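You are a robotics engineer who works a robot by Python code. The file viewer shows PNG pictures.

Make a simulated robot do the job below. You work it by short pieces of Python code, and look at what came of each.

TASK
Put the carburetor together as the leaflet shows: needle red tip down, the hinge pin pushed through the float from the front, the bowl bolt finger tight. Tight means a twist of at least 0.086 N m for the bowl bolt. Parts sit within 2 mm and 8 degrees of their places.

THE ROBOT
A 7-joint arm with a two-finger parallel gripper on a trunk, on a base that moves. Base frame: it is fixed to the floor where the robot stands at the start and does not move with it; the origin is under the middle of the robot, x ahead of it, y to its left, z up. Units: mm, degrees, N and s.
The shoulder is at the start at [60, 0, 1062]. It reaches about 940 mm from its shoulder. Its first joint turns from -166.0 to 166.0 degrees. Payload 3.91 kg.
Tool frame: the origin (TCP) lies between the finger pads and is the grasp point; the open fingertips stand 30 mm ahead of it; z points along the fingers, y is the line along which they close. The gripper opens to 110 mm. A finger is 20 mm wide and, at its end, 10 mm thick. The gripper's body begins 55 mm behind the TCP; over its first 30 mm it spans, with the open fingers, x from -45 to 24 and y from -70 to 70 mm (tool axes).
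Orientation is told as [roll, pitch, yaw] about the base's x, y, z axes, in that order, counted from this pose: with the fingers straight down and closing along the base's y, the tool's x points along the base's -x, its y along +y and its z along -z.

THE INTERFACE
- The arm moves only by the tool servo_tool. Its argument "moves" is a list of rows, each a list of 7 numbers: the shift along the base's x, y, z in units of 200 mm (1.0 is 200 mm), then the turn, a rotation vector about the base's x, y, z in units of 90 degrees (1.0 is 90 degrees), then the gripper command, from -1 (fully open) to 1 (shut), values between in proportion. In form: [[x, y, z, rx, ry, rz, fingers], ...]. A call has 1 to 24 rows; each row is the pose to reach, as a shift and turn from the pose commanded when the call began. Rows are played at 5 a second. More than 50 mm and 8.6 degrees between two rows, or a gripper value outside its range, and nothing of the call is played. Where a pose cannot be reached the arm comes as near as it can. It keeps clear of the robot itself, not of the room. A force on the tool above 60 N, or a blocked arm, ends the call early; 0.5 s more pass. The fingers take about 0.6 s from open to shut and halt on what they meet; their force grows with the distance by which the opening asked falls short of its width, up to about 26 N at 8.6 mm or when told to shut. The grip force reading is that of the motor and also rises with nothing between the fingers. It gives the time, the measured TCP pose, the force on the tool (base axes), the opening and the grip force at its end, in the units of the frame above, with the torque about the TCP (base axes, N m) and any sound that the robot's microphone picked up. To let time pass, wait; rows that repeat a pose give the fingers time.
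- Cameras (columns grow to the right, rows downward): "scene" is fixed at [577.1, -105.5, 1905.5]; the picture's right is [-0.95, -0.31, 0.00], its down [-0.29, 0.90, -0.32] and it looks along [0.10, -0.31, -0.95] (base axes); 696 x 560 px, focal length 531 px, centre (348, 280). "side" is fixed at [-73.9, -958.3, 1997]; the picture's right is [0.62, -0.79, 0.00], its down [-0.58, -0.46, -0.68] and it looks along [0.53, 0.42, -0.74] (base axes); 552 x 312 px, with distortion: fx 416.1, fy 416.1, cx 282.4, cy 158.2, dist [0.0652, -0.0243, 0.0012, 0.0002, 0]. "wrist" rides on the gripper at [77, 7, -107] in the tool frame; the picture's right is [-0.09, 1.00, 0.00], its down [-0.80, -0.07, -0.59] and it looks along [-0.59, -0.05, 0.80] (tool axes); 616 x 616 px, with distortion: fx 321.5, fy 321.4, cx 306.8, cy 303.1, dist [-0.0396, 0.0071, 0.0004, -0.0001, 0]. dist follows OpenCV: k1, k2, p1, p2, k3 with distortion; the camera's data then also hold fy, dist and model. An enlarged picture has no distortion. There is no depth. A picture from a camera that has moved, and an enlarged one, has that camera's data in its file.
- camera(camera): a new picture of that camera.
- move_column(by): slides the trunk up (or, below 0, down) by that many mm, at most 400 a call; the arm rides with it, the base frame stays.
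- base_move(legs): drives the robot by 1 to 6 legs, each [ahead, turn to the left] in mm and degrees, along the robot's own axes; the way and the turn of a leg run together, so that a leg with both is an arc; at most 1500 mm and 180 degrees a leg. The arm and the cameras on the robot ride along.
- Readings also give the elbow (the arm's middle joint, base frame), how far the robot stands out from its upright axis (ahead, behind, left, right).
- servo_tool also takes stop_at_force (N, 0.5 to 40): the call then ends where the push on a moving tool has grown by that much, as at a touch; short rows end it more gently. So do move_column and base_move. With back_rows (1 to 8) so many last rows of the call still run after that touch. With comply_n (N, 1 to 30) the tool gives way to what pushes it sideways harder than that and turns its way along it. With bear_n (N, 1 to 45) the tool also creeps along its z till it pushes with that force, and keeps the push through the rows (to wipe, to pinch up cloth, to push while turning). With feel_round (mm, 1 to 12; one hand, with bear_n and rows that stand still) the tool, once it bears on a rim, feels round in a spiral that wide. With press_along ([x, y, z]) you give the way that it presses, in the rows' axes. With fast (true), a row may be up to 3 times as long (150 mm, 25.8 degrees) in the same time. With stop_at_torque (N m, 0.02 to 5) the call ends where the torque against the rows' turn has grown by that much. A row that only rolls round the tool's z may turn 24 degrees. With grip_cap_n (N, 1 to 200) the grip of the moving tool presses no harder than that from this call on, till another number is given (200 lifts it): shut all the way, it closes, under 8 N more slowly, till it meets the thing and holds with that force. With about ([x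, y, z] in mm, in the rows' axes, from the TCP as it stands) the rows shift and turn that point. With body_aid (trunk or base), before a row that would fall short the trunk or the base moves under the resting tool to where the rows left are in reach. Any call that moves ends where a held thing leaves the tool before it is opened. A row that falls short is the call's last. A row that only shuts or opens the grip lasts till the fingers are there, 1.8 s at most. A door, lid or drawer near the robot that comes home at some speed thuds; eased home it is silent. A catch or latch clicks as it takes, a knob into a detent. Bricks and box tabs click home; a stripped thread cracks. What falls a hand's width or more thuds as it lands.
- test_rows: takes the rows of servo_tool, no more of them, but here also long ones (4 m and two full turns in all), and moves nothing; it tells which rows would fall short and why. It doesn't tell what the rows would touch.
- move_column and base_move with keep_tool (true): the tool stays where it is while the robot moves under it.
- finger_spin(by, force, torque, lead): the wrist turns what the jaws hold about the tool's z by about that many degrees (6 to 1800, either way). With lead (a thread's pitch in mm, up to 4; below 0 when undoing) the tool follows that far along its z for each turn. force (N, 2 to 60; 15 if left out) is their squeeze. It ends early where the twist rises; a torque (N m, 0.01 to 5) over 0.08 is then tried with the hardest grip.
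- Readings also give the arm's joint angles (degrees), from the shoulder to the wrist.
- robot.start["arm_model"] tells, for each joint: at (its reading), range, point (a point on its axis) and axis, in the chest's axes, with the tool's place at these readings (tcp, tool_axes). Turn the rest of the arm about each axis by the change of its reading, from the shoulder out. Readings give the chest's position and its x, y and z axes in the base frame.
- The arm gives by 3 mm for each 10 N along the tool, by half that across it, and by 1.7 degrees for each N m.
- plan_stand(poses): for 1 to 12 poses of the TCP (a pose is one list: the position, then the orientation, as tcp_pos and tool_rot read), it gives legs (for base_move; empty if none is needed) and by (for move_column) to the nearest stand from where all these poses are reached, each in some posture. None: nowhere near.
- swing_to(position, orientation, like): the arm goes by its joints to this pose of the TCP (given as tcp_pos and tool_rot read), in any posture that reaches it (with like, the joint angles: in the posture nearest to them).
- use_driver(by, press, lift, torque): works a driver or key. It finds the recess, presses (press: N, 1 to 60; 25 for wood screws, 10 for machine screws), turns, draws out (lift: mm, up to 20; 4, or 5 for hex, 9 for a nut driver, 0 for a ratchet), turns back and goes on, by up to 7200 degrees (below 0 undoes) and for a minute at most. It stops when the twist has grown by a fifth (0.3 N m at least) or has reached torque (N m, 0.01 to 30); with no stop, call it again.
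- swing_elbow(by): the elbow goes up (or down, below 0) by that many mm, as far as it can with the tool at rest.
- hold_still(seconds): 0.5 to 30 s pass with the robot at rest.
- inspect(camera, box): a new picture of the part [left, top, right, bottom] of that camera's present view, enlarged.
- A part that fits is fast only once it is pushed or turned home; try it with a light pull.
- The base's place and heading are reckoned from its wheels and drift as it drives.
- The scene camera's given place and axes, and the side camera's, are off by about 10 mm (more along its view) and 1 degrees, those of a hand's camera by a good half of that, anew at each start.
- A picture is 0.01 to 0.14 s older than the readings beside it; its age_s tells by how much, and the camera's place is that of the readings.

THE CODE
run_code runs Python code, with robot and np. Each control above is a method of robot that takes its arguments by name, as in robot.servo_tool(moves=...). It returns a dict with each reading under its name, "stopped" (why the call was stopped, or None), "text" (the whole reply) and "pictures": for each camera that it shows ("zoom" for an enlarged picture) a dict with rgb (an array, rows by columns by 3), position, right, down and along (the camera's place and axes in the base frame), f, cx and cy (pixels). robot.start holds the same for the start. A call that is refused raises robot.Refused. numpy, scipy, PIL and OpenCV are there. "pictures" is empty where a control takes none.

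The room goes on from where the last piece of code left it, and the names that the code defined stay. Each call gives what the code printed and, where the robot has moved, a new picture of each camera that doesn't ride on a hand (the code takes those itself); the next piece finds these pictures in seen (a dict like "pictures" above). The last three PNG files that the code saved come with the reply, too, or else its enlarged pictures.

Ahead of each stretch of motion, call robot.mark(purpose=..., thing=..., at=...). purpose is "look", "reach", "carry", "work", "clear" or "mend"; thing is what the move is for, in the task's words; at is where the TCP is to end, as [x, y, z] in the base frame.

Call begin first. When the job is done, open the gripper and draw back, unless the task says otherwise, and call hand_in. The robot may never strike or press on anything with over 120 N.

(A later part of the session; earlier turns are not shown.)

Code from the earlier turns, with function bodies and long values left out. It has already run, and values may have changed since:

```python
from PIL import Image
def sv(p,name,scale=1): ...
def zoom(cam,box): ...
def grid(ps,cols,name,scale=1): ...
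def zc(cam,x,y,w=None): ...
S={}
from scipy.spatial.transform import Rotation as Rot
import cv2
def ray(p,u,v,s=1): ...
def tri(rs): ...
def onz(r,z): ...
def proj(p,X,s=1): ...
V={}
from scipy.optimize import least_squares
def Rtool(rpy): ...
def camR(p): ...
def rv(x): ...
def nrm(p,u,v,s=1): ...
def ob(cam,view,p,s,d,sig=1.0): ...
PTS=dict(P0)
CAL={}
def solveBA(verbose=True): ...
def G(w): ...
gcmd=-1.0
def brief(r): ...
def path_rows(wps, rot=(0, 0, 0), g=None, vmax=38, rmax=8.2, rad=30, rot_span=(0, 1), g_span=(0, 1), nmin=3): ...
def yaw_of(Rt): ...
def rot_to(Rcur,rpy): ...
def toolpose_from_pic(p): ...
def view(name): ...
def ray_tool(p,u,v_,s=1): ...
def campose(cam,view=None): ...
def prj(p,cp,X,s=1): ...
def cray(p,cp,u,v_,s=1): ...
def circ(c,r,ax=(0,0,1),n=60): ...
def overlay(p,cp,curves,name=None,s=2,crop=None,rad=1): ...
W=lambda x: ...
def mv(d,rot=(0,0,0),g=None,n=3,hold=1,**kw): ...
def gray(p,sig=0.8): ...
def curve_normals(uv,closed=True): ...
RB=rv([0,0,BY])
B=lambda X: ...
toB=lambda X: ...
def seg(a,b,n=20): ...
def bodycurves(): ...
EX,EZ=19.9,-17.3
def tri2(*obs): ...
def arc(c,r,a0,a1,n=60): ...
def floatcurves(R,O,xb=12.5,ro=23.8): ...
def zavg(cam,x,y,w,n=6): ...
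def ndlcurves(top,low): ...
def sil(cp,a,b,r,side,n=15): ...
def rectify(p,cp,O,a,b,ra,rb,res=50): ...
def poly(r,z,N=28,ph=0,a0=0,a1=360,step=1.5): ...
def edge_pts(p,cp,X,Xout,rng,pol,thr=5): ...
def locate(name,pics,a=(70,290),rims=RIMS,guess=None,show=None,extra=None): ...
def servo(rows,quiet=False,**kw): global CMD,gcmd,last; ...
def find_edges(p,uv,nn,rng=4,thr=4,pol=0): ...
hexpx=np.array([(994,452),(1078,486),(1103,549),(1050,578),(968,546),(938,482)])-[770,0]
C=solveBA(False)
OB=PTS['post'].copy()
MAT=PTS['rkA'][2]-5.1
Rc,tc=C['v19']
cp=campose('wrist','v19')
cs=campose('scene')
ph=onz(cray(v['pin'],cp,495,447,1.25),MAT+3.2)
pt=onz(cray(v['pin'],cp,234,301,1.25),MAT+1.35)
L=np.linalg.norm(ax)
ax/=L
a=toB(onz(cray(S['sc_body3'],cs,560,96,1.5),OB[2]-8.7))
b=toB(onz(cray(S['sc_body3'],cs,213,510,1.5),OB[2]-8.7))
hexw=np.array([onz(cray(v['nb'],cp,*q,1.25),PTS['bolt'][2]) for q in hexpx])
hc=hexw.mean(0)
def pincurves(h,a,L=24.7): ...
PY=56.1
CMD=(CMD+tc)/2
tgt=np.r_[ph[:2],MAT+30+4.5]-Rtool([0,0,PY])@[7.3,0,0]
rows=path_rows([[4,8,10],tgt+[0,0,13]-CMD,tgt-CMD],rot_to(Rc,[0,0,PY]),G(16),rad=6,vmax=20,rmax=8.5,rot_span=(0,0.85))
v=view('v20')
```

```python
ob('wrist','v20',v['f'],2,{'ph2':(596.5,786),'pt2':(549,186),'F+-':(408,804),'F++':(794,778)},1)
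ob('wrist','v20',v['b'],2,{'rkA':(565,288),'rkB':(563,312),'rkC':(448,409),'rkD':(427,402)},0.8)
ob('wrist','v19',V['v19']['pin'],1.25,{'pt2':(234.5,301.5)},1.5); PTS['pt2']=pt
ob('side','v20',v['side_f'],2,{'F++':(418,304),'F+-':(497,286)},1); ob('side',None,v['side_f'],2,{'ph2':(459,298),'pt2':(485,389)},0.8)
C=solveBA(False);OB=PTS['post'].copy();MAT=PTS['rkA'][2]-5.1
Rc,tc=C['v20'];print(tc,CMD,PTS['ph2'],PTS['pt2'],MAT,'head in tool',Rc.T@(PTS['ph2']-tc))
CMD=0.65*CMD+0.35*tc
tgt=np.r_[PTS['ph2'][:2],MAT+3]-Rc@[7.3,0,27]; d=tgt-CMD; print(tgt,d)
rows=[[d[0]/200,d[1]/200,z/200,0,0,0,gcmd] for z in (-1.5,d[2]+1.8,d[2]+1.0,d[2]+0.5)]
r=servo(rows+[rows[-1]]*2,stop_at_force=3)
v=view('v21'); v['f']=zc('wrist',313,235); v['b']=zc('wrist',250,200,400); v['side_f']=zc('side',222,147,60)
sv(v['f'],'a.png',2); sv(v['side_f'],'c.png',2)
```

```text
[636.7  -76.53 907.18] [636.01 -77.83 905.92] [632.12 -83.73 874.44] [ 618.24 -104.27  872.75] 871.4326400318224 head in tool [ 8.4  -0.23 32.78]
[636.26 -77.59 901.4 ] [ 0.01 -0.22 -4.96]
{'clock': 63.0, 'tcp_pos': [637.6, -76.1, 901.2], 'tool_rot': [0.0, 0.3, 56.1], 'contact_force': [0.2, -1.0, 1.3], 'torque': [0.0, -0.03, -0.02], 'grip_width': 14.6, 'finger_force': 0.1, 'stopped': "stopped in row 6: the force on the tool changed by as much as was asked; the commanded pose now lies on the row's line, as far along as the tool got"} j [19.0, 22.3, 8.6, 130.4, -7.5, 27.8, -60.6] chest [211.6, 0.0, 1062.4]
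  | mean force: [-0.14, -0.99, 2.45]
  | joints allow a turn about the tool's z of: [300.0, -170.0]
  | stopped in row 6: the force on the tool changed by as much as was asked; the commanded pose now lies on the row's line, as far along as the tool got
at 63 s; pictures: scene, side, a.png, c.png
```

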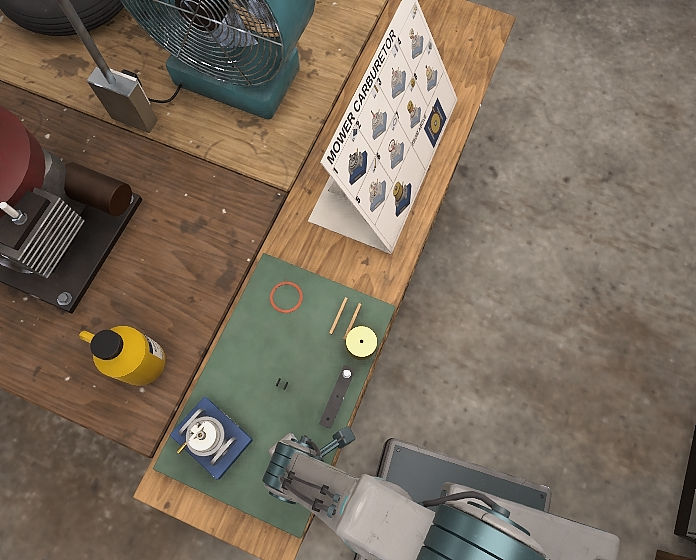

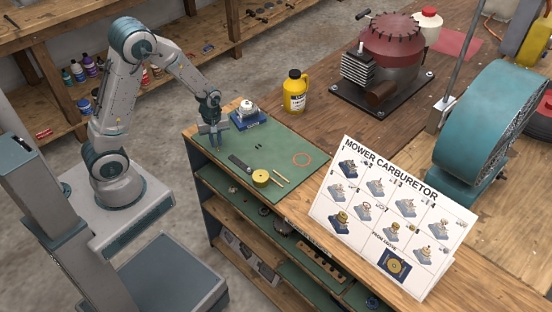

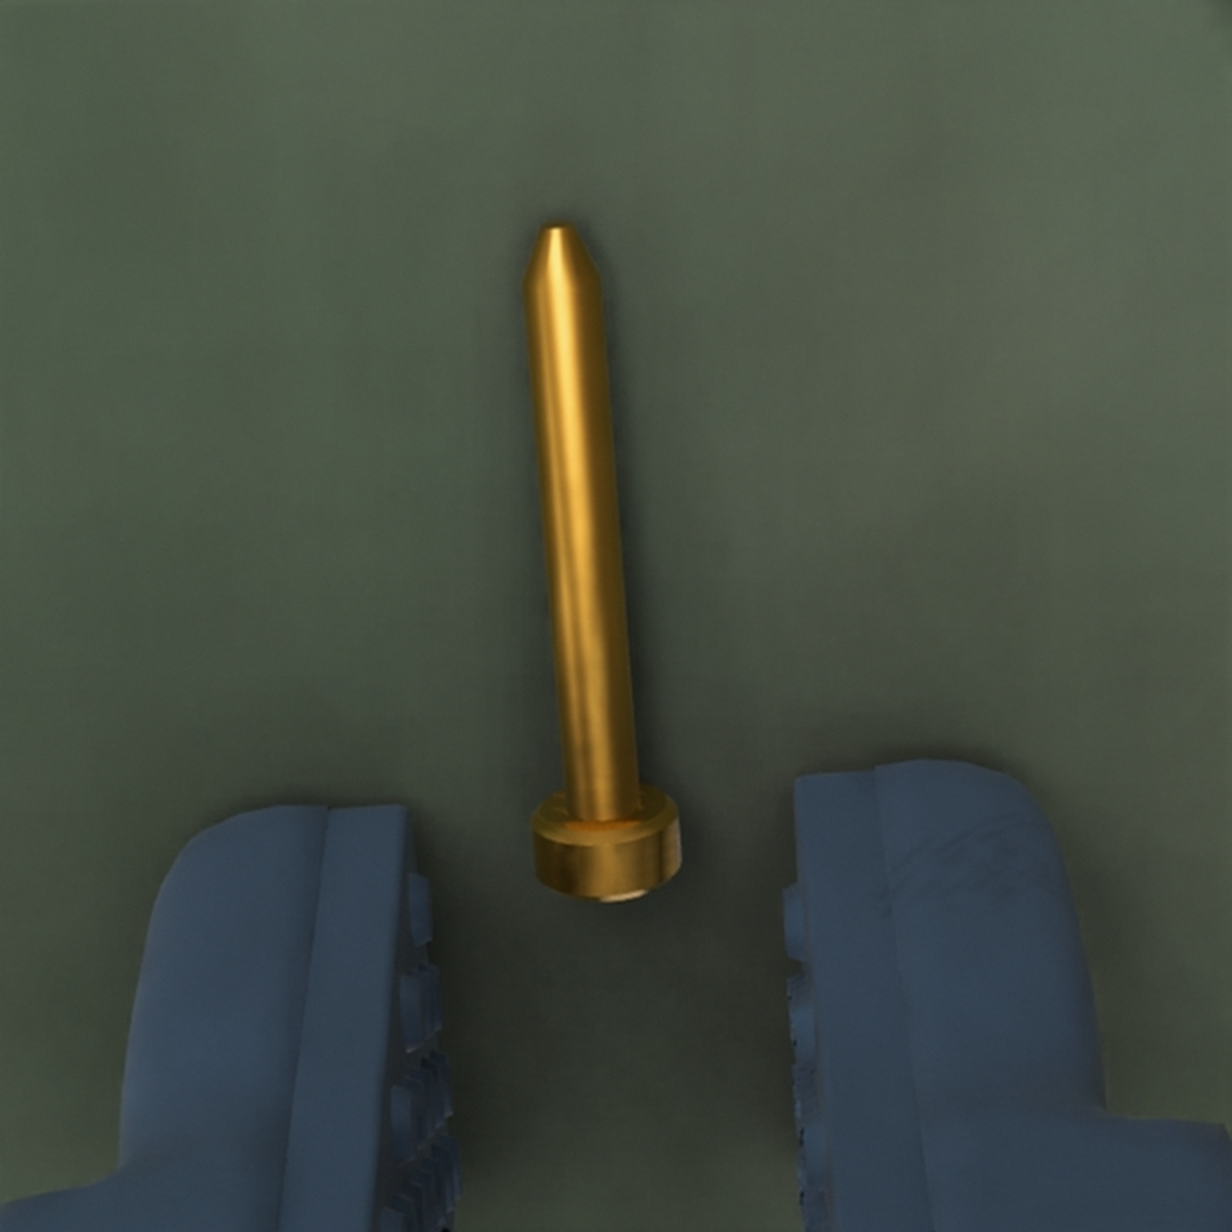

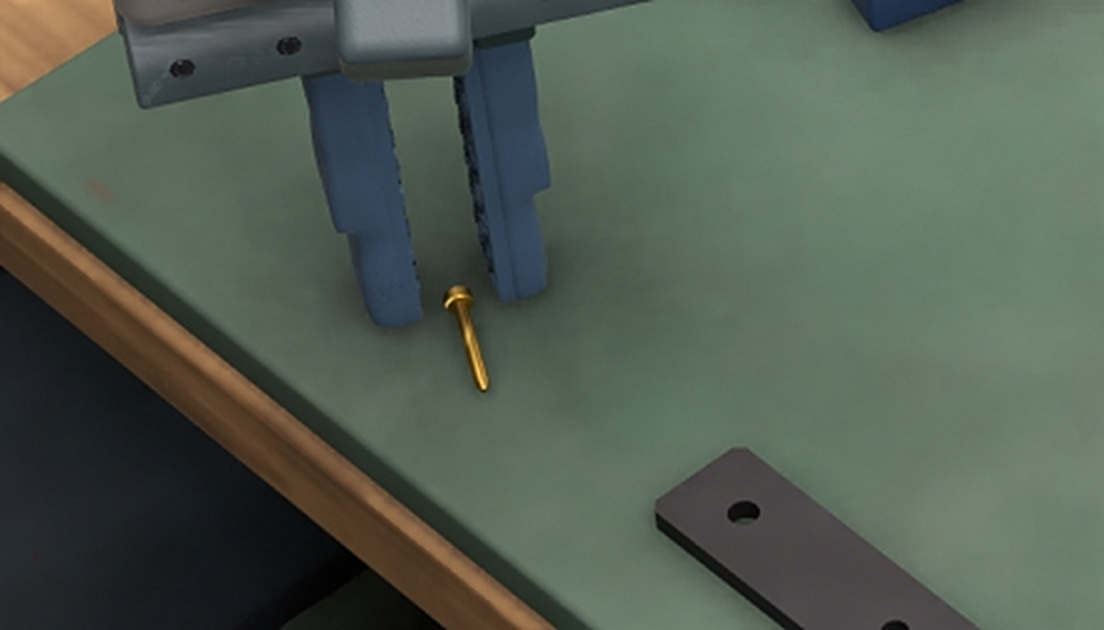

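```python
ob('wrist','v21',v['f'],2,{'ph2':(607,843.5),'pt2':(556.5,232)},1)
ob('side','v21',v['side_f'],2,{'F++':(422.5,320.5),'F+-':(502,302.5)},1)
def track(p0,p1,u,w_,s,h=14,rng=40):
    g0=np.asarray(p0['rgb']).astype(np.float32);g1=np.asarray(p1['rgb']).astype(np.float32)
    x,y=int(round(u/s)),int(round(w_/s)); T=g0[y-h:y+h+1,x-h:x+h+1]
    x0,y0=max(x-h-rng,0),max(y-h-rng,0); m=cv2.matchTemplate(g1[y0:y+h+rng+1,x0:x+h+rng+1],T,cv2.TM_CCOEFF_NORMED)
    j,i=np.unravel_index(m.argmax(),m.shape)
    sub=lambda a,b,c:0.5*(a-c)/(a-2*b+c)
    dx=x0+i+h-x+sub(*m[j,i-1:i+2]);dy=y0+j+h-y+sub(*m[j-1:j+2,i])
    return (u+dx*s,w_+dy*s)
ob('wrist','v21',v['b'],2,{k:track(V['v20']['b'],v['b'],*q,2) for k,q in {'rkA':(565,288),'rkB':(563,312),'rkC':(448,409),'rkD':(427,402)}.items()},0.8)
C=solveBA(False);OB=PTS['post'].copy();MAT=PTS['rkA'][2]-5.1
Rc,tc=C['v21'];print(tc,MAT,'head in tool',Rc.T@(PTS['ph2']-tc),Rc.T@(PTS['pt2']-tc))
```

```text
[636.86 -76.9  902.31] 871.3656106801275 head in tool [ 8.23  0.16 27.92] [33.01  0.15 29.69]
at 63 s; pictures: none, as the robot has not moved
```

```python
r=servo([[0,0,0,0,0,0,1]],grip_cap_n=14)
v=view('v22'); v['f']=zc('wrist',313,235); v['side_f']=zc('side',222,147,60)
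sv(v['f'],'a.png',2)
```

```text
{'clock': 63.8, 'tcp_pos': [637.6, -76.0, 901.3], 'tool_rot': [0.0, 0.3, 56.1], 'contact_force': [-0.8, -0.8, -0.2], 'torque': [0.02, 0.0, -0.02], 'grip_width': 4.5, 'finger_force': 26.0, 'stopped': None} j [19.0, 22.3, 8.6, 130.4, -7.5, 27.8, -60.6] chest [211.6, 0.0, 1062.4]
  | mean force: [-0.07, -0.04, 0.32]
  | joints allow a turn about the tool's z of: [300.0, -170.0]
at 64 s; pictures: scene, side, a.png
```

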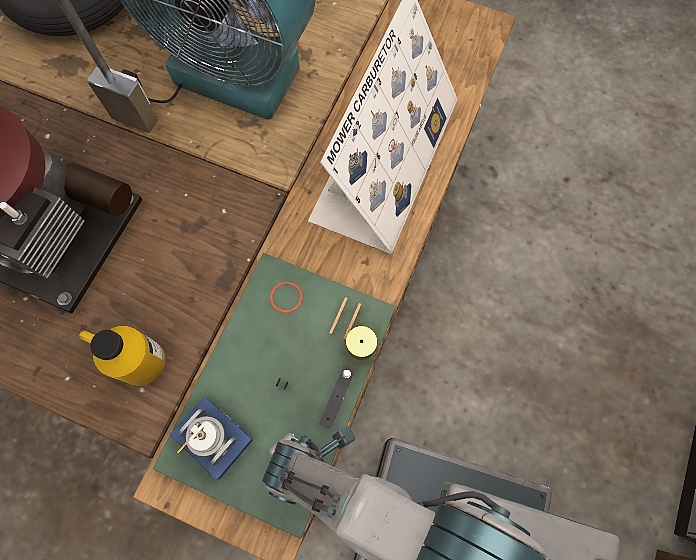

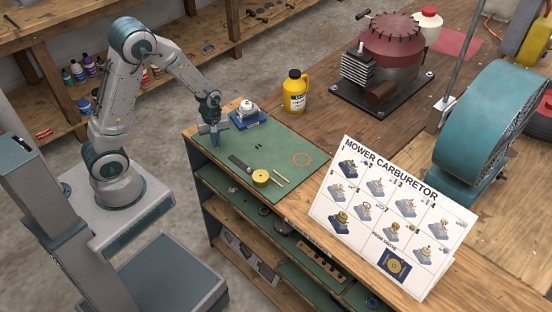

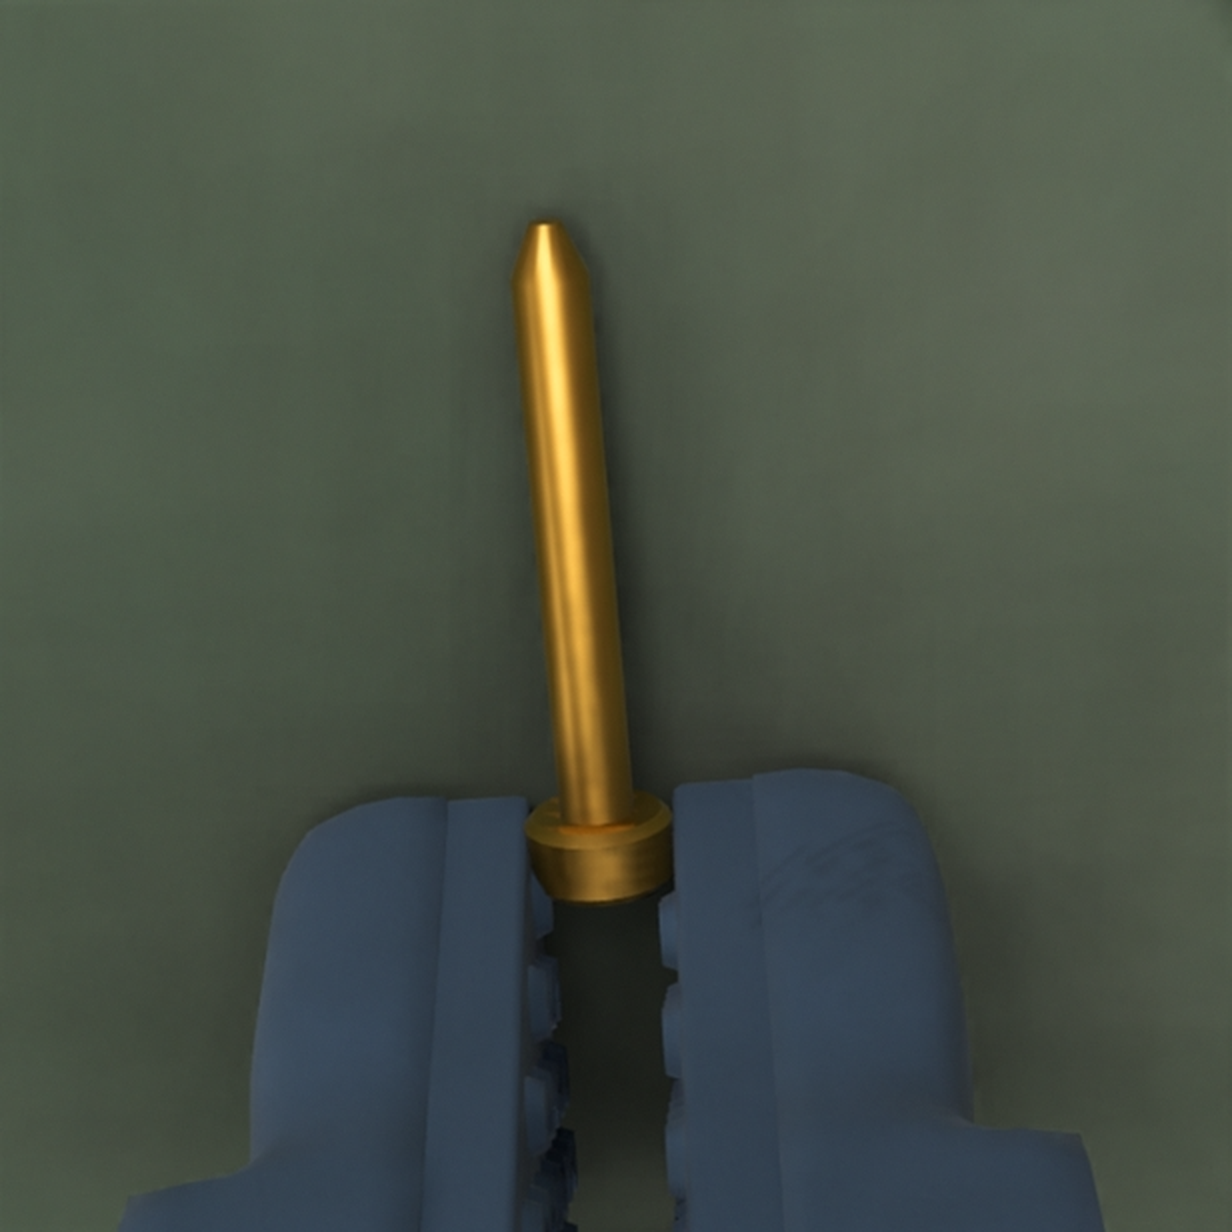

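```python
def pin_in_tool(p,hpx,tpx,hz=27.8,L=24.83):
    h=onz(ray_tool(p,*hpx,2),hz);o,d=ray_tool(p,*tpx,2)
    s=least_squares(lambda z:np.linalg.norm(onz((o,d),z[0])-h)-L,[hz+1.5]); return h,onz((o,d),s.x[0])
print(pin_in_tool(V['v21']['f'],(607,843.5),(556.5,232),27.92))
hT,tT=pin_in_tool(v['f'],(600.5,847),(544.5,229)); print(hT,tT)
tT=onz(ray_tool(v['f'],544.5,229,2),29.7)
aT=(tT-hT)/np.linalg.norm(tT-hT); yT=np.array([0,1.,0]);yT-=aT*(aT@yT);yT/=np.linalg.norm(yT)
Rg=np.c_[RB[:,1],RB[:,0],-RB[:,2]]@np.c_[aT,yT,np.cross(aT,yT)].T; print(yaw_of(Rg))
CMD=tc+[-0.2,-0.2,-0.1]
tgt=B([EX,-15.5,EZ])-Rg@tT; rot=np.degrees(Rot.from_matrix(Rg@Rc.T).as_rotvec()); print(tgt,rot)
rows=path_rows([[0,0,35],[55,-35,92],tgt+RB@[-12,-25,14]-CMD,tgt-CMD],rot,rad=22,vmax=25,rmax=8.55,rot_span=(0.03,0.97));print(len(rows))
for q in rows:
    Rq=rv(np.array(q[3:6])*90)@Rc;tq=CMD+np.array(q[:3])*200
    print(toB(tq+Rq@tT),toB(tq+Rq@[0,0,31]),yaw_of(Rq))
print(robot.test_rows(moves=rows)['text'])
```

```text
(array([ 8.25,  0.18, 27.92]), array([33.02,  0.15, 29.7 ]))
[ 8.18 -0.09 27.8 ] [32.84 -0.33 30.67]
[   0.      4.35 -113.16]
[ 814.69 -132.11  976.99] [   2.94    5.38 -169.03]
24
[-171.89 -101.45  -93.38] [-165.59  -68.89  -94.8 ] [ 0.    0.21 55.84]
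[-173.32 -101.15  -89.85] [-165.64  -68.89  -91.28] [ 0.09  0.22 53.39]
[-176.55 -100.22  -83.96] [-165.76  -68.86  -85.4 ] [ 0.29  0.26 47.79]
[-181.03  -98.31  -75.68] [-165.87  -68.81  -77.18] [ 0.57  0.35 39.57]
[-183.49  -95.98  -65.24] [-164.14  -69.06  -66.82] [ 0.85  0.49 31.06]
[-181.36  -93.76  -53.83] [-158.25  -69.99  -55.5 ] [ 1.1   0.66 22.55]
[-175.14  -91.6   -43.56] [-148.77  -71.52  -45.35] [ 1.33  0.87 14.03]
[-167.47  -89.13  -34.13] [-138.42  -73.17  -36.07] [1.52 1.11 5.52]
[-159.13  -86.3   -24.69] [-128.05  -74.81  -26.78] [ 1.68  1.38 -2.99]
[-150.04  -83.19  -15.27] [-117.62  -76.43  -17.53] [  1.79   1.67 -11.5 ]
[-139.03  -79.54   -7.4 ] [-105.98  -77.66   -9.83] [  1.86   1.97 -20.01]
[-125.59  -75.04   -2.88] [-92.63 -78.06  -5.48] [  1.88   2.28 -28.52]
[-110.7   -69.78   -1.85] [-78.57 -77.65  -4.64] [  1.86   2.58 -37.04]
[-95.04 -64.42  -2.09] [-64.44 -76.95  -5.04] [  1.79   2.89 -45.56]
[-78.68 -59.34  -2.33] [-50.29 -76.26  -5.45] [  1.68   3.17 -54.08]
[-61.66 -54.65  -2.58] [-36.11 -75.59  -5.86] [  1.53   3.44 -62.6 ]
[-44.06 -50.44  -2.85] [-21.91 -74.93  -6.27] [  1.33   3.68 -71.12]
[-25.99 -46.43  -3.34] [ -7.72 -73.92  -6.88] [  1.11   3.9  -79.65]
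[ -9.43 -40.24  -5.39] [  4.55 -70.13  -9.04] [  0.86   4.07 -88.19]
[  2.71 -31.96  -8.97] [ 12.09 -63.59 -12.69] [  0.58   4.21 -96.72]
[ 10.93 -24.38 -12.57] [ 15.67 -57.01 -16.35] [   0.29    4.3  -104.97]
[ 16.54 -19.32 -15.19] [ 18.05 -52.26 -18.99] [   0.09    4.34 -110.58]
[ 19.37 -16.45 -16.77] [ 19.47 -49.42 -20.58] [   0.      4.35 -113.04]
[ 19.9 -15.5 -17.3] [ 19.93 -48.48 -21.11] [   0.      4.35 -113.16]
every row is in reach
at 64 s; pictures: scene, side
```

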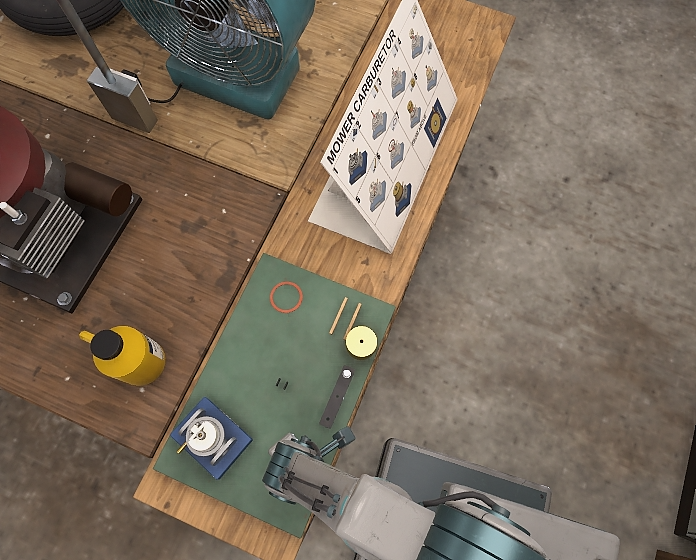

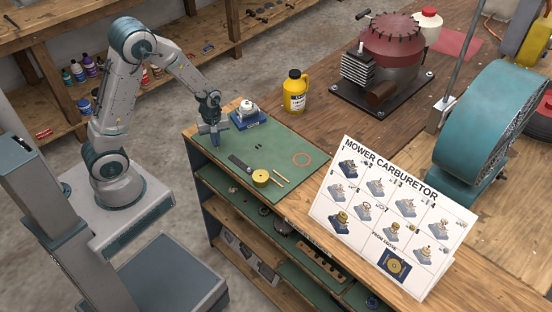

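```python
tgt=B([EX,-17,EZ])-Rg@tT
rows=path_rows([[0,0,35],[55,-35,92],tgt+RB@[4,-26,14]-CMD,tgt-CMD],rot,rad=22,vmax=25,rmax=8.55,rot_span=(0.03,0.97));print(len(rows))
for q in rows[-7:]:
    Rq=rv(np.array(q[3:6])*90)@Rc;tq=CMD+np.array(q[:3])*200; print(toB(tq+Rq@tT))
robot.mark(purpose='carry',thing='hinge pin',at=list(B([EX,-2,EZ])-Rg@tT))
r=servo(rows)
v=view('v23'); v['f']=zc('wrist',300,215); v['b']=zc('wrist',275,185,200); v['side_f']=zc('side',253,110,60)
Rc,tc=locate('v23',[v['b']],a=(40,280),show='b.png');print('err',tc-CMD,yaw_of(Rc),'tip',toB(W(tT)),'head',toB(W(hT)))
sv(v['f'],'a.png',2)
```

```text
24
[-16.94 -49.01  -3.01]
[  0.66 -44.46  -4.27]
[ 12.16 -35.55  -8.16]
[ 16.5  -26.98 -12.15]
[ 19.01 -21.32 -15.01]
[ 19.99 -18.07 -16.72]
[ 19.9 -17.  -17.3]
{'clock': 69.1, 'tcp_pos': [815.2, -134.3, 977.1], 'tool_rot': [0.0, 4.5, -113.0], 'contact_force': [0.3, -0.1, -0.6], 'torque': [0.02, -0.02, 0.0], 'grip_width': 5.0, 'finger_force': 14.0, 'stopped': None} j [-1.5, 37.2, -24.3, 90.1, 22.7, 57.0, 81.8] chest [211.7, -0.1, 1062.4]
  | joints allow a turn about the tool's z of: [110.0, -310.0]
v23 t [ 815.4  -133.46  977.55] corr [ 0.26  0.78  0.49  0.03  0.   -0.  ] n 130 med 0.045414092704122375
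err [1.29 0.03 0.56] [  -0.04    4.43 -113.02] tip [ 20.98 -16.44 -16.69] head [ 21.04 -41.5  -16.72]
at 69 s; pictures: scene, side, b.png, a.png
```

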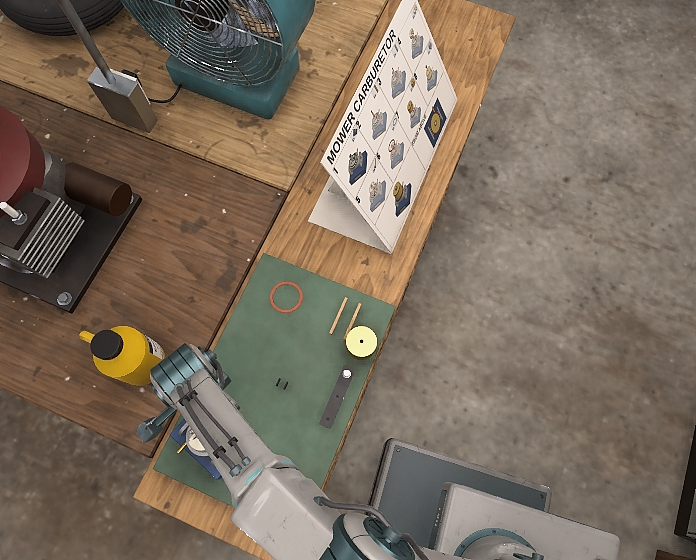

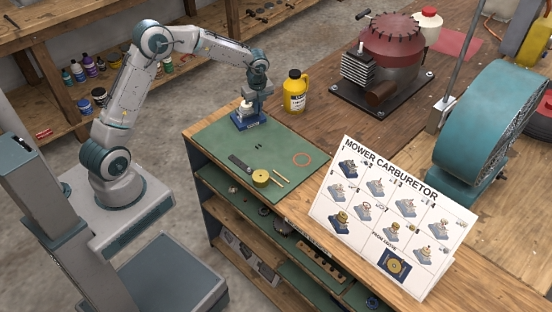

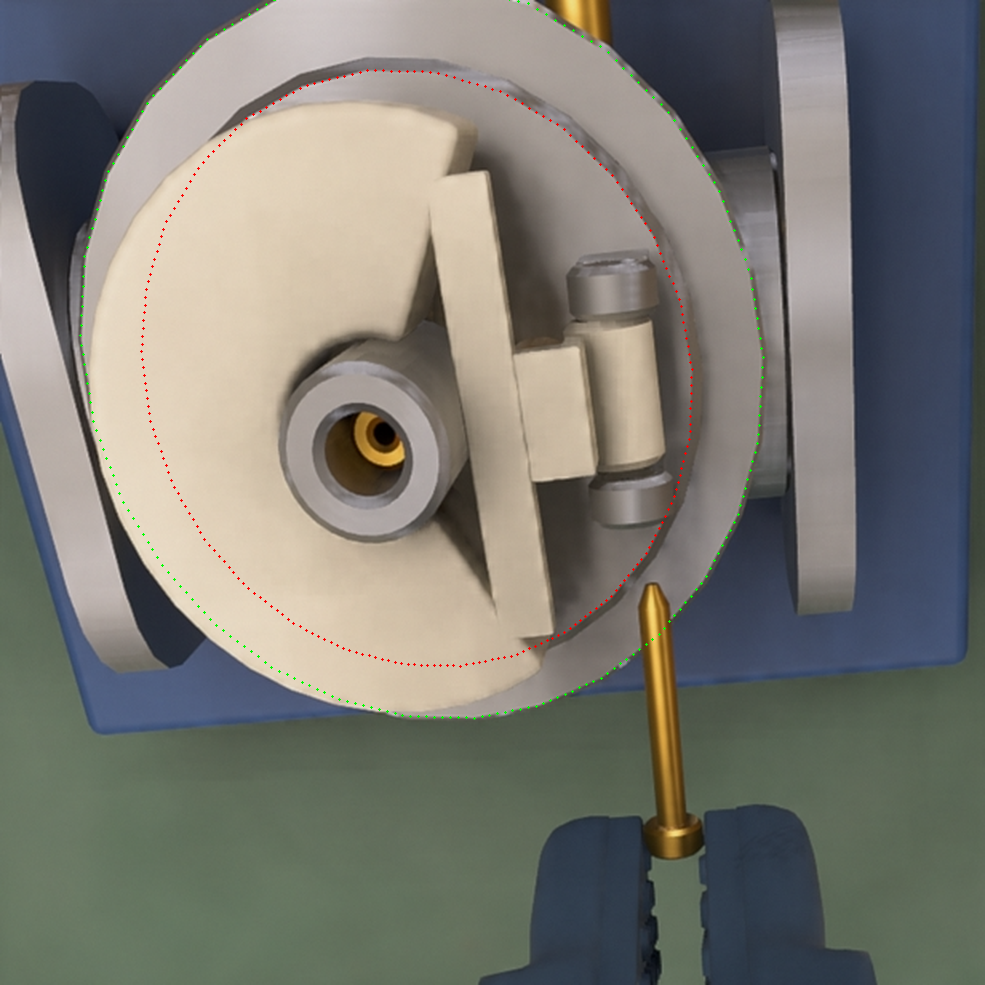

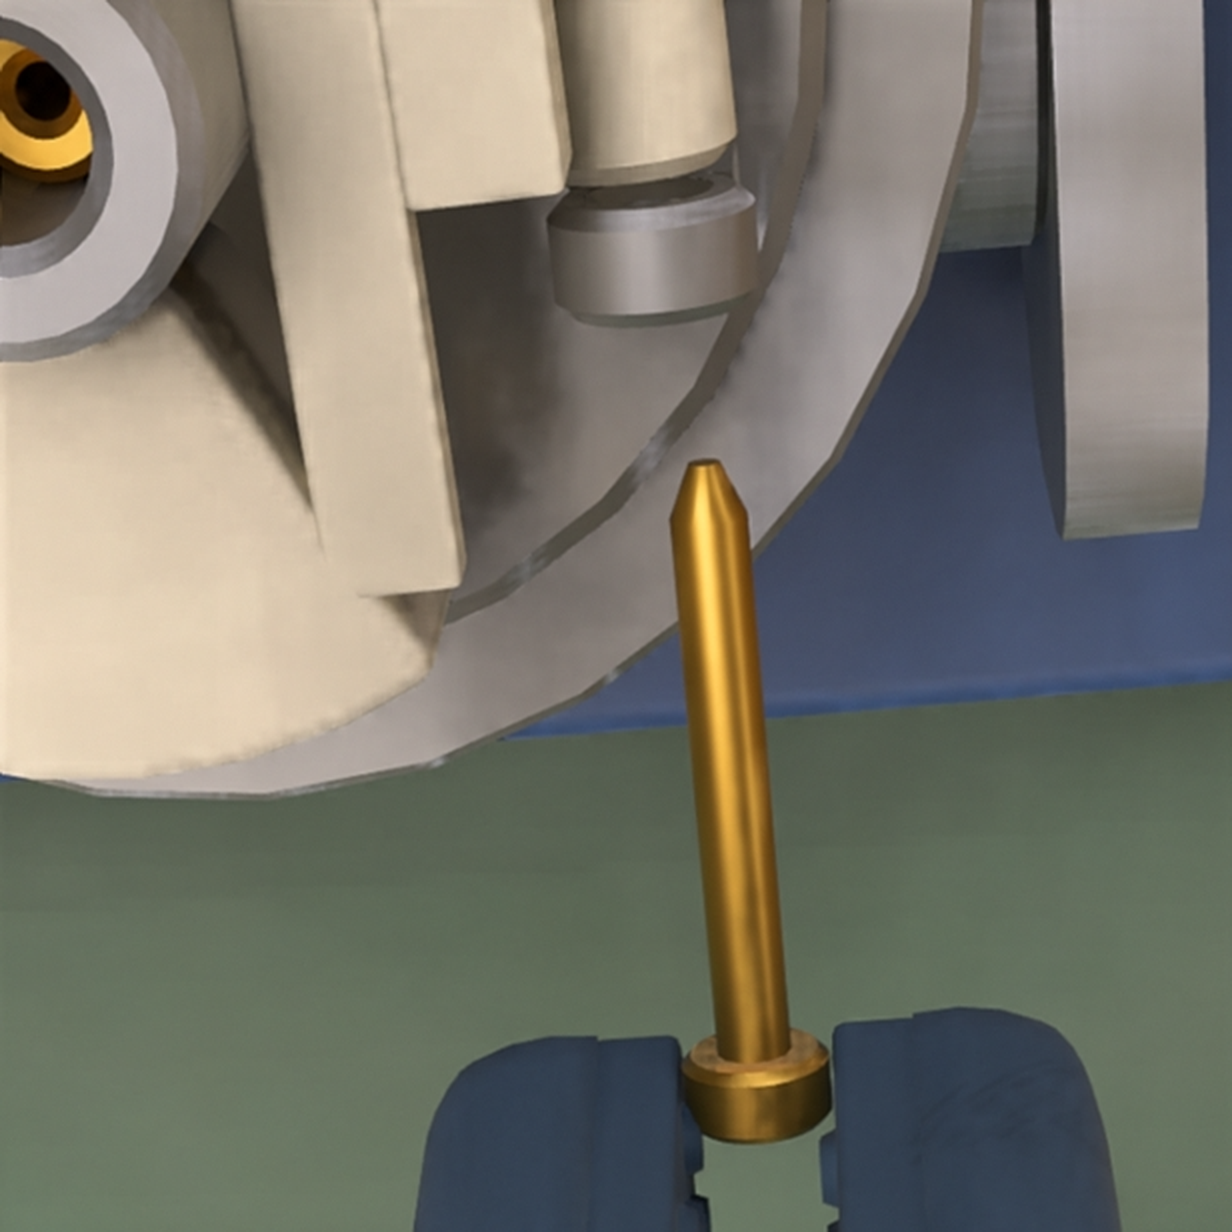

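```python
ob('wrist','v23',v['b'],1.6,{'post':(362,453)},1)
ob('wrist','v23',v['b'],1.6,{'baseFL':(96,729),'baseFR':(964,656)},2.5)
cp=(Rc@CAL['HE'][0],tc+Rc@CAL['HE'][1])
print('post',prj(v['b'],cp,B([0,0,0]),1.6))
print('ear X',toB(onz(cray(v['f'],cp,551.5,262,2),OB[2]+EZ)),toB(onz(cray(v['f'],cp,757.5,245,2),OB[2]+EZ)))
print('barrel edge',toB(onz(cray(v['f'],cp,736,130,2),OB[2]+EZ)))
print(pin_in_tool(v['f'],(757.5,1086),(703,463.5)), nrm(v['f'],757.5,1086,2)*3800-nrm(V['v21']['f'],607,843.5,2)*3800,nrm(v['f'],703,459,2)*3800-nrm(V['v21']['f'],556.5,224,2)*3800)
def earc(X,Z,r=3.6): return [B(np.concatenate([circ([X,y,Z],r,(0,1,0),40) for y in(-9.9,-7.1,7.1,9.9)])),B(np.concatenate([circ([X,y,Z],2.6,(0,1,0),30) for y in(-10.5,6.5)]+[circ([X,y,Z],1.8,(0,1,0),24) for y in(-9.7,7.3)]))]
cur=earc(EX,EZ); cd=campose('side')
def cropat(p,cp,cur,X,s,w,h):
    c0=prj(p,cp,X,s)[0].astype(int); return {'rgb':np.array(overlay(p,cp,cur,None,s,crop=(c0[0]-w//2,c0[1]-h//2,c0[0]+w//2,c0[1]+h//2)))}
ims=[cropat(V['v8']['f'],campose('wrist','v8'),cur,B([EX,8.5,EZ]),5,500,500),cropat(V['v1']['body'],campose('wrist','v1'),cur,B([EX,-8.5,EZ]),10,500,500),
     cropat(V['v16']['side_f'],cd,cur,B([EX,-8.5,EZ]),18,500,500),cropat(v['f'],cp,cur,B([EX,-8.5,EZ]),4,500,500),cropat(V['v4']['side_f'],cd,cur,B([EX,8.5,EZ]),18,500,500),cropat(v['side_f'],cd,cur+pincurves(W(hT),Rc@aT),B([EX,-22,EZ]),4,500,500)]
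grid(ims,3,'a.png')
```

```text
post [[364.88 455.31]]
ear X [ 16.17  -8.6  -17.3 ] [ 23.77  -8.65 -17.3 ]
barrel edge [ 23.32  -4.63 -17.3 ]
(array([ 8.19, -0.03, 27.8 ]), array([32.68, -0.25, 31.91])) [-5.06  3.12] [-9.22 -6.42]
at 69 s; pictures: a.png
```

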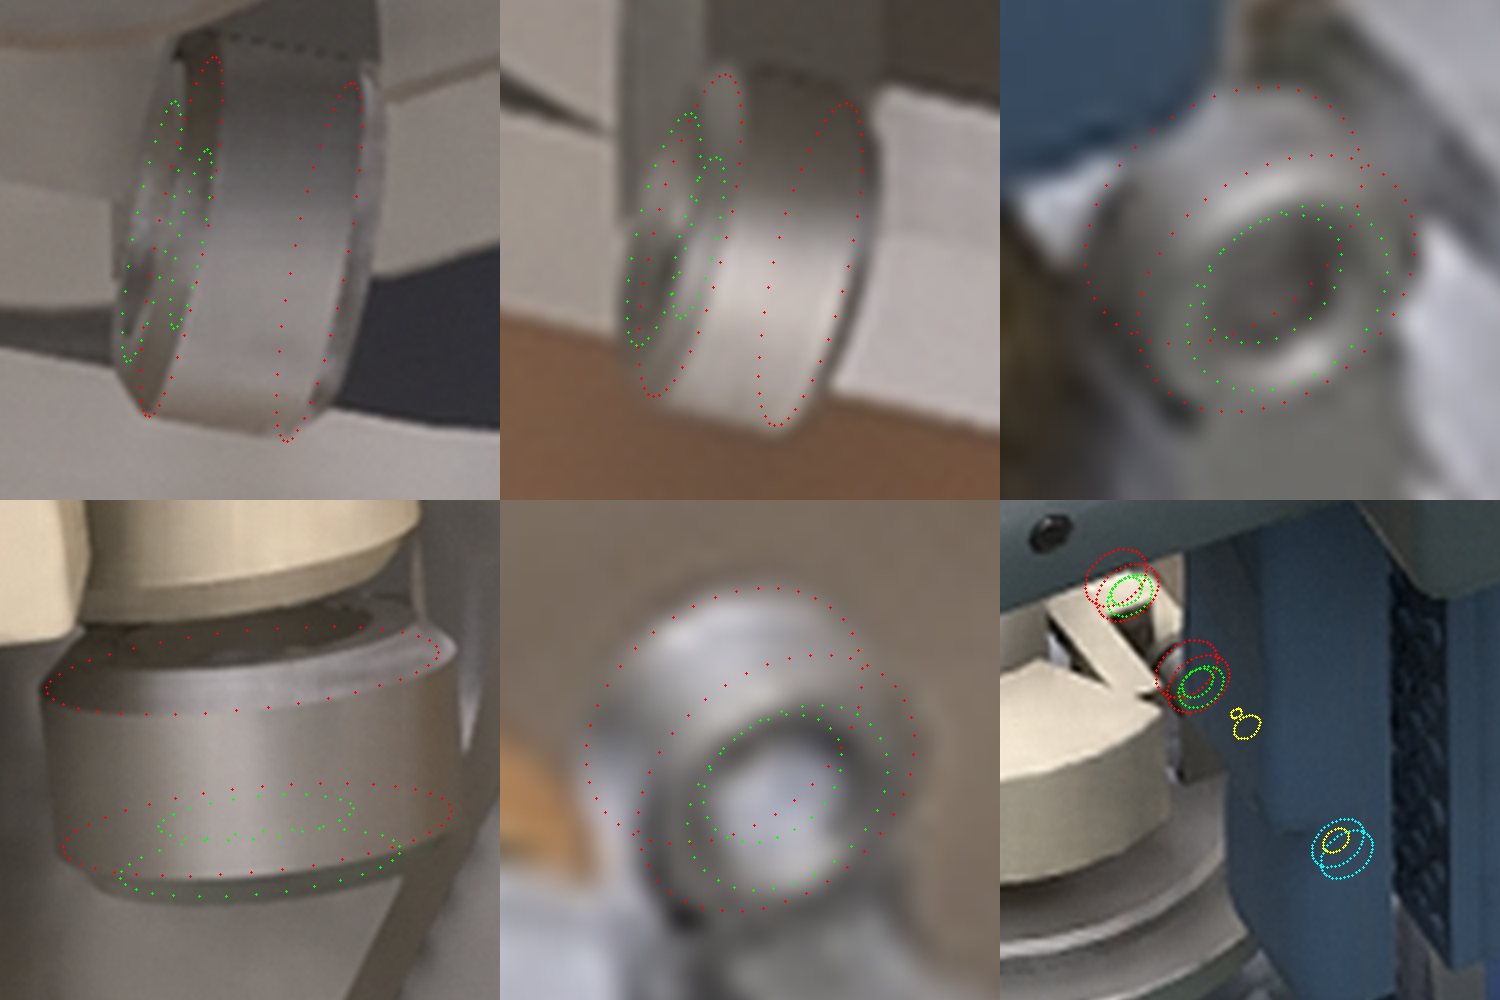

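```python
EX,EZ=20,-17.7
v['f2']=zavg('wrist',313,235,None,4)
def crop(p,box,s): return {'rgb':np.array(Image.fromarray(np.asarray(p['rgb']).astype(np.uint8)).crop(box).resize(((box[2]-box[0])*s,(box[3]-box[1])*s),Image.LANCZOS))}
ps=[V['v21']['f'],V['v22']['f'],v['f2']]
grid([crop(p,(230,95,330,165),5) for p in ps]+[crop(p,(252,385,352,455),5) for p in ps],3,'a.png')
```

```text
at 69 s; pictures: a.png
```

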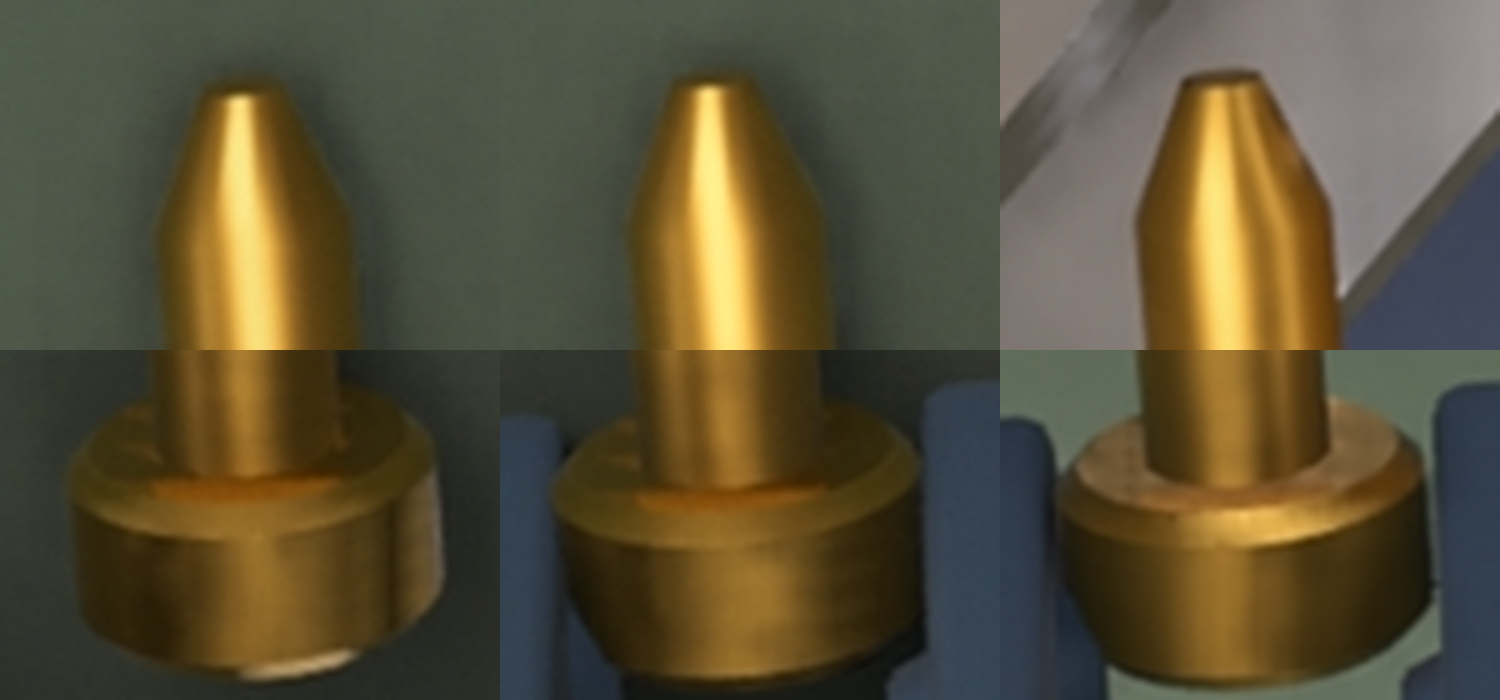

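```python
p0,p1=V['v21']['side_f'],V['v22']['side_f']
for nm,q,h in [('head',(459,299),6),('tip',(484,384),7),('screw',(288,46),10),('screw2',(182,69),10),('rack',(744,513),12)]:
    print(nm,np.array(track(p0,p1,*q,2,h=h,rng=5))-q)
print(prj(p0,cd,[PTS['ph2'],PTS['ph2']+[0,0,1],PTS['ph2']+CAL['v21'][0][:,0],PTS['ph2']+CAL['v21'][0][:,1]],2)-prj(p0,cd,PTS['ph2'],2),p0['cy'],p1['cy'])
grid([crop(p,(205,130,265,205),12) for p in (p0,p1)],2,'a.png')
```

```text
head [ 0.64 -2.35]
tip [ 1.61 -1.21]
screw [-0.38 -0.4 ]
screw2 [-0.33 -0.5 ]
rack [-0.05 -0.35]
[[ 0.    0.  ]
 [-0.58 -3.43]
 [ 0.98  3.34]
 [-4.83  1.07]] 260.7 260.7
at 69 s; pictures: a.png
```

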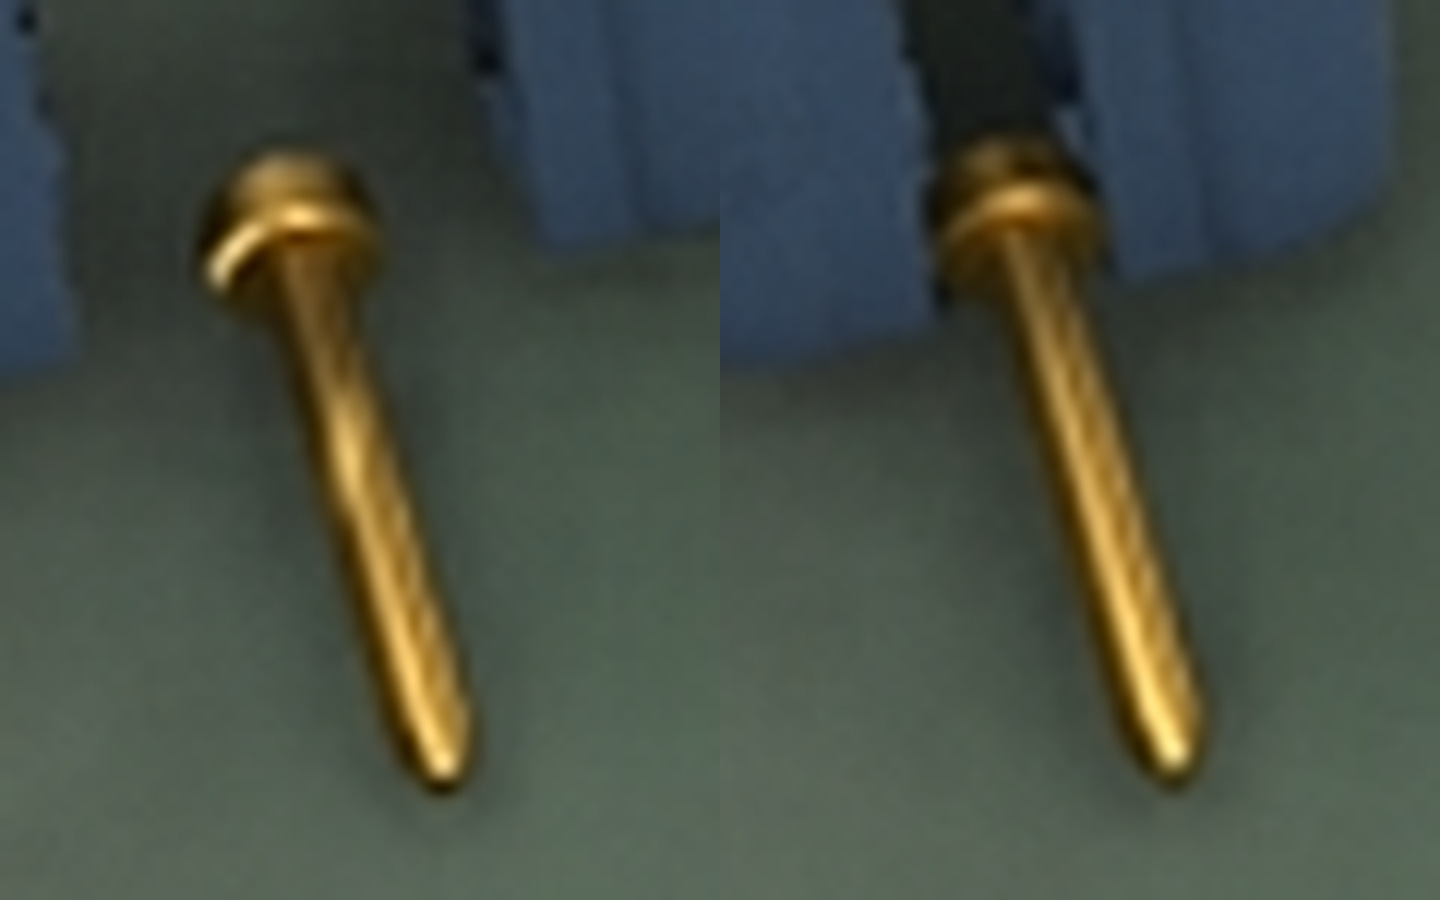

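```python
hT=np.array([8.53,-0.05,27.12]);tT=np.array([33.31,-0.28,29.3]);aT=(tT-hT)/np.linalg.norm(tT-hT)
def fingercurves(Rc,tc,w):
    y=w/2+0.65;o=[]
    for s in(1,-1): o.append(tc+np.r_[seg([9.6,s*y,30],[-9.6,s*y,30]),seg([9.6,s*y,30],[9.6,s*y,10]),seg([-9.6,s*y,30],[-9.6,s*y,10]),seg([-9.6,s*y,30],[-9.6,s*(y+9),30],10),seg([9.6,s*y,30],[9.6,s*(y+9),30],10)]@Rc.T)
    return o
v['side_f']=zavg('side',256,108,60,3)
ims=[cropat(v['side_f'],cd,fingercurves(Rc,tc,5.0),W([-5,0,25]),14,750,750),cropat(V['v14']['side_f'],cd,fingercurves(*CAL['v14'],62.1),CAL['v14'][1]+CAL['v14'][0]@[-5,-33,25],14,750,750)]
grid(ims,2,'a.png')
C=solveBA(False);OB0=OB;OB=PTS['post'].copy();print(C['v23'][1]-OB,tc-OB0,CMD-OB0)
```

```text
[ -0.65 -56.24   9.69] [ -0.54 -55.93  10.36] [ -1.83 -55.96   9.8 ]
at 69 s; pictures: a.png
```

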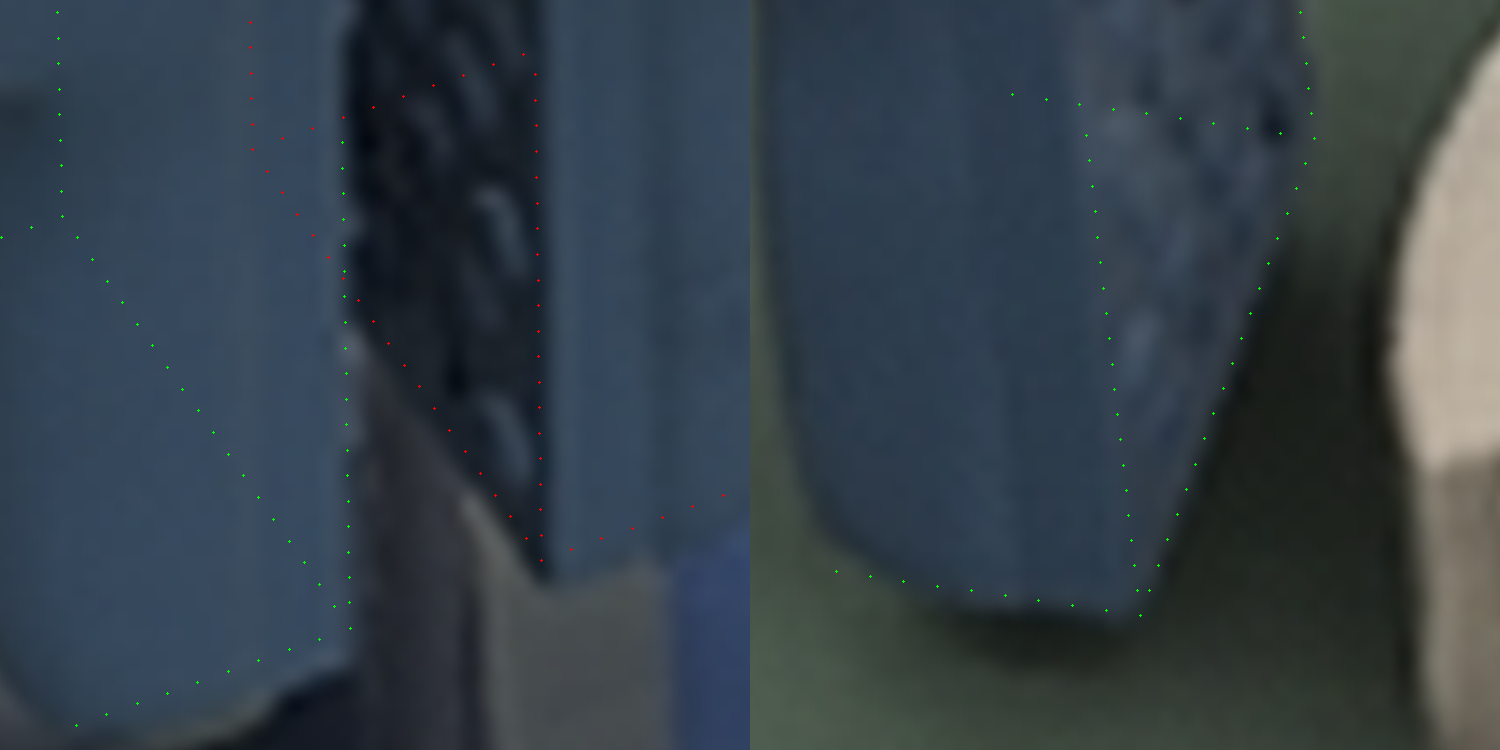

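```python
CMD=CMD-OB0+OB
Rc,tc=C['v23'];tc=tc-[0,0,0.1];print('tip',toB(W(tT)),'head',toB(W(hT)))
CMD=0.45*CMD+0.55*tc
def tiprow(Y,X=EX-0.1,Z=EZ): return list((B([X,Y,Z])-Rc@tT-CMD)/200)+[0,0,0,1]
rows=[tiprow(Y) for Y in (-14,-12,-11,-10,-9,-8,-7,-6,-5,-4,-3,-2)];print(np.array(rows[0][:3])@RB*200)
robot.mark(purpose='work',thing='hinge pin',at=list(B([EX,-2,EZ])-Rc@tT))
r=servo(rows,stop_at_force=3.5)
v=view('v24'); v['f']=zc('wrist',313,235); v['b']=zc('wrist',275,205,220); v['side_f']=zavg('side',256,108,60,3)
sv(v['f'],'a.png',2); sv(v['b'],'b.png',1.6)
```

```text
tip [ 21.02 -16.67 -17.07] head [ 21.1  -41.55 -16.8 ]
[-0.58  2.76 -0.73]
{'clock': 71.8, 'tcp_pos': [818.0, -118.9, 974.5], 'tool_rot': [0.0, 4.4, -113.0], 'contact_force': [0.1, 0.0, -0.1], 'torque': [0.01, -0.01, -0.03], 'grip_width': 5.0, 'finger_force': 14.2, 'stopped': None} j [-2.8, 37.3, -24.2, 90.0, 22.7, 56.8, 83.2] chest [211.7, 0.0, 1062.4]
  | joints allow a turn about the tool's z of: [110.0, -310.0]
at 72 s; pictures: scene, side, a.png, b.png
```

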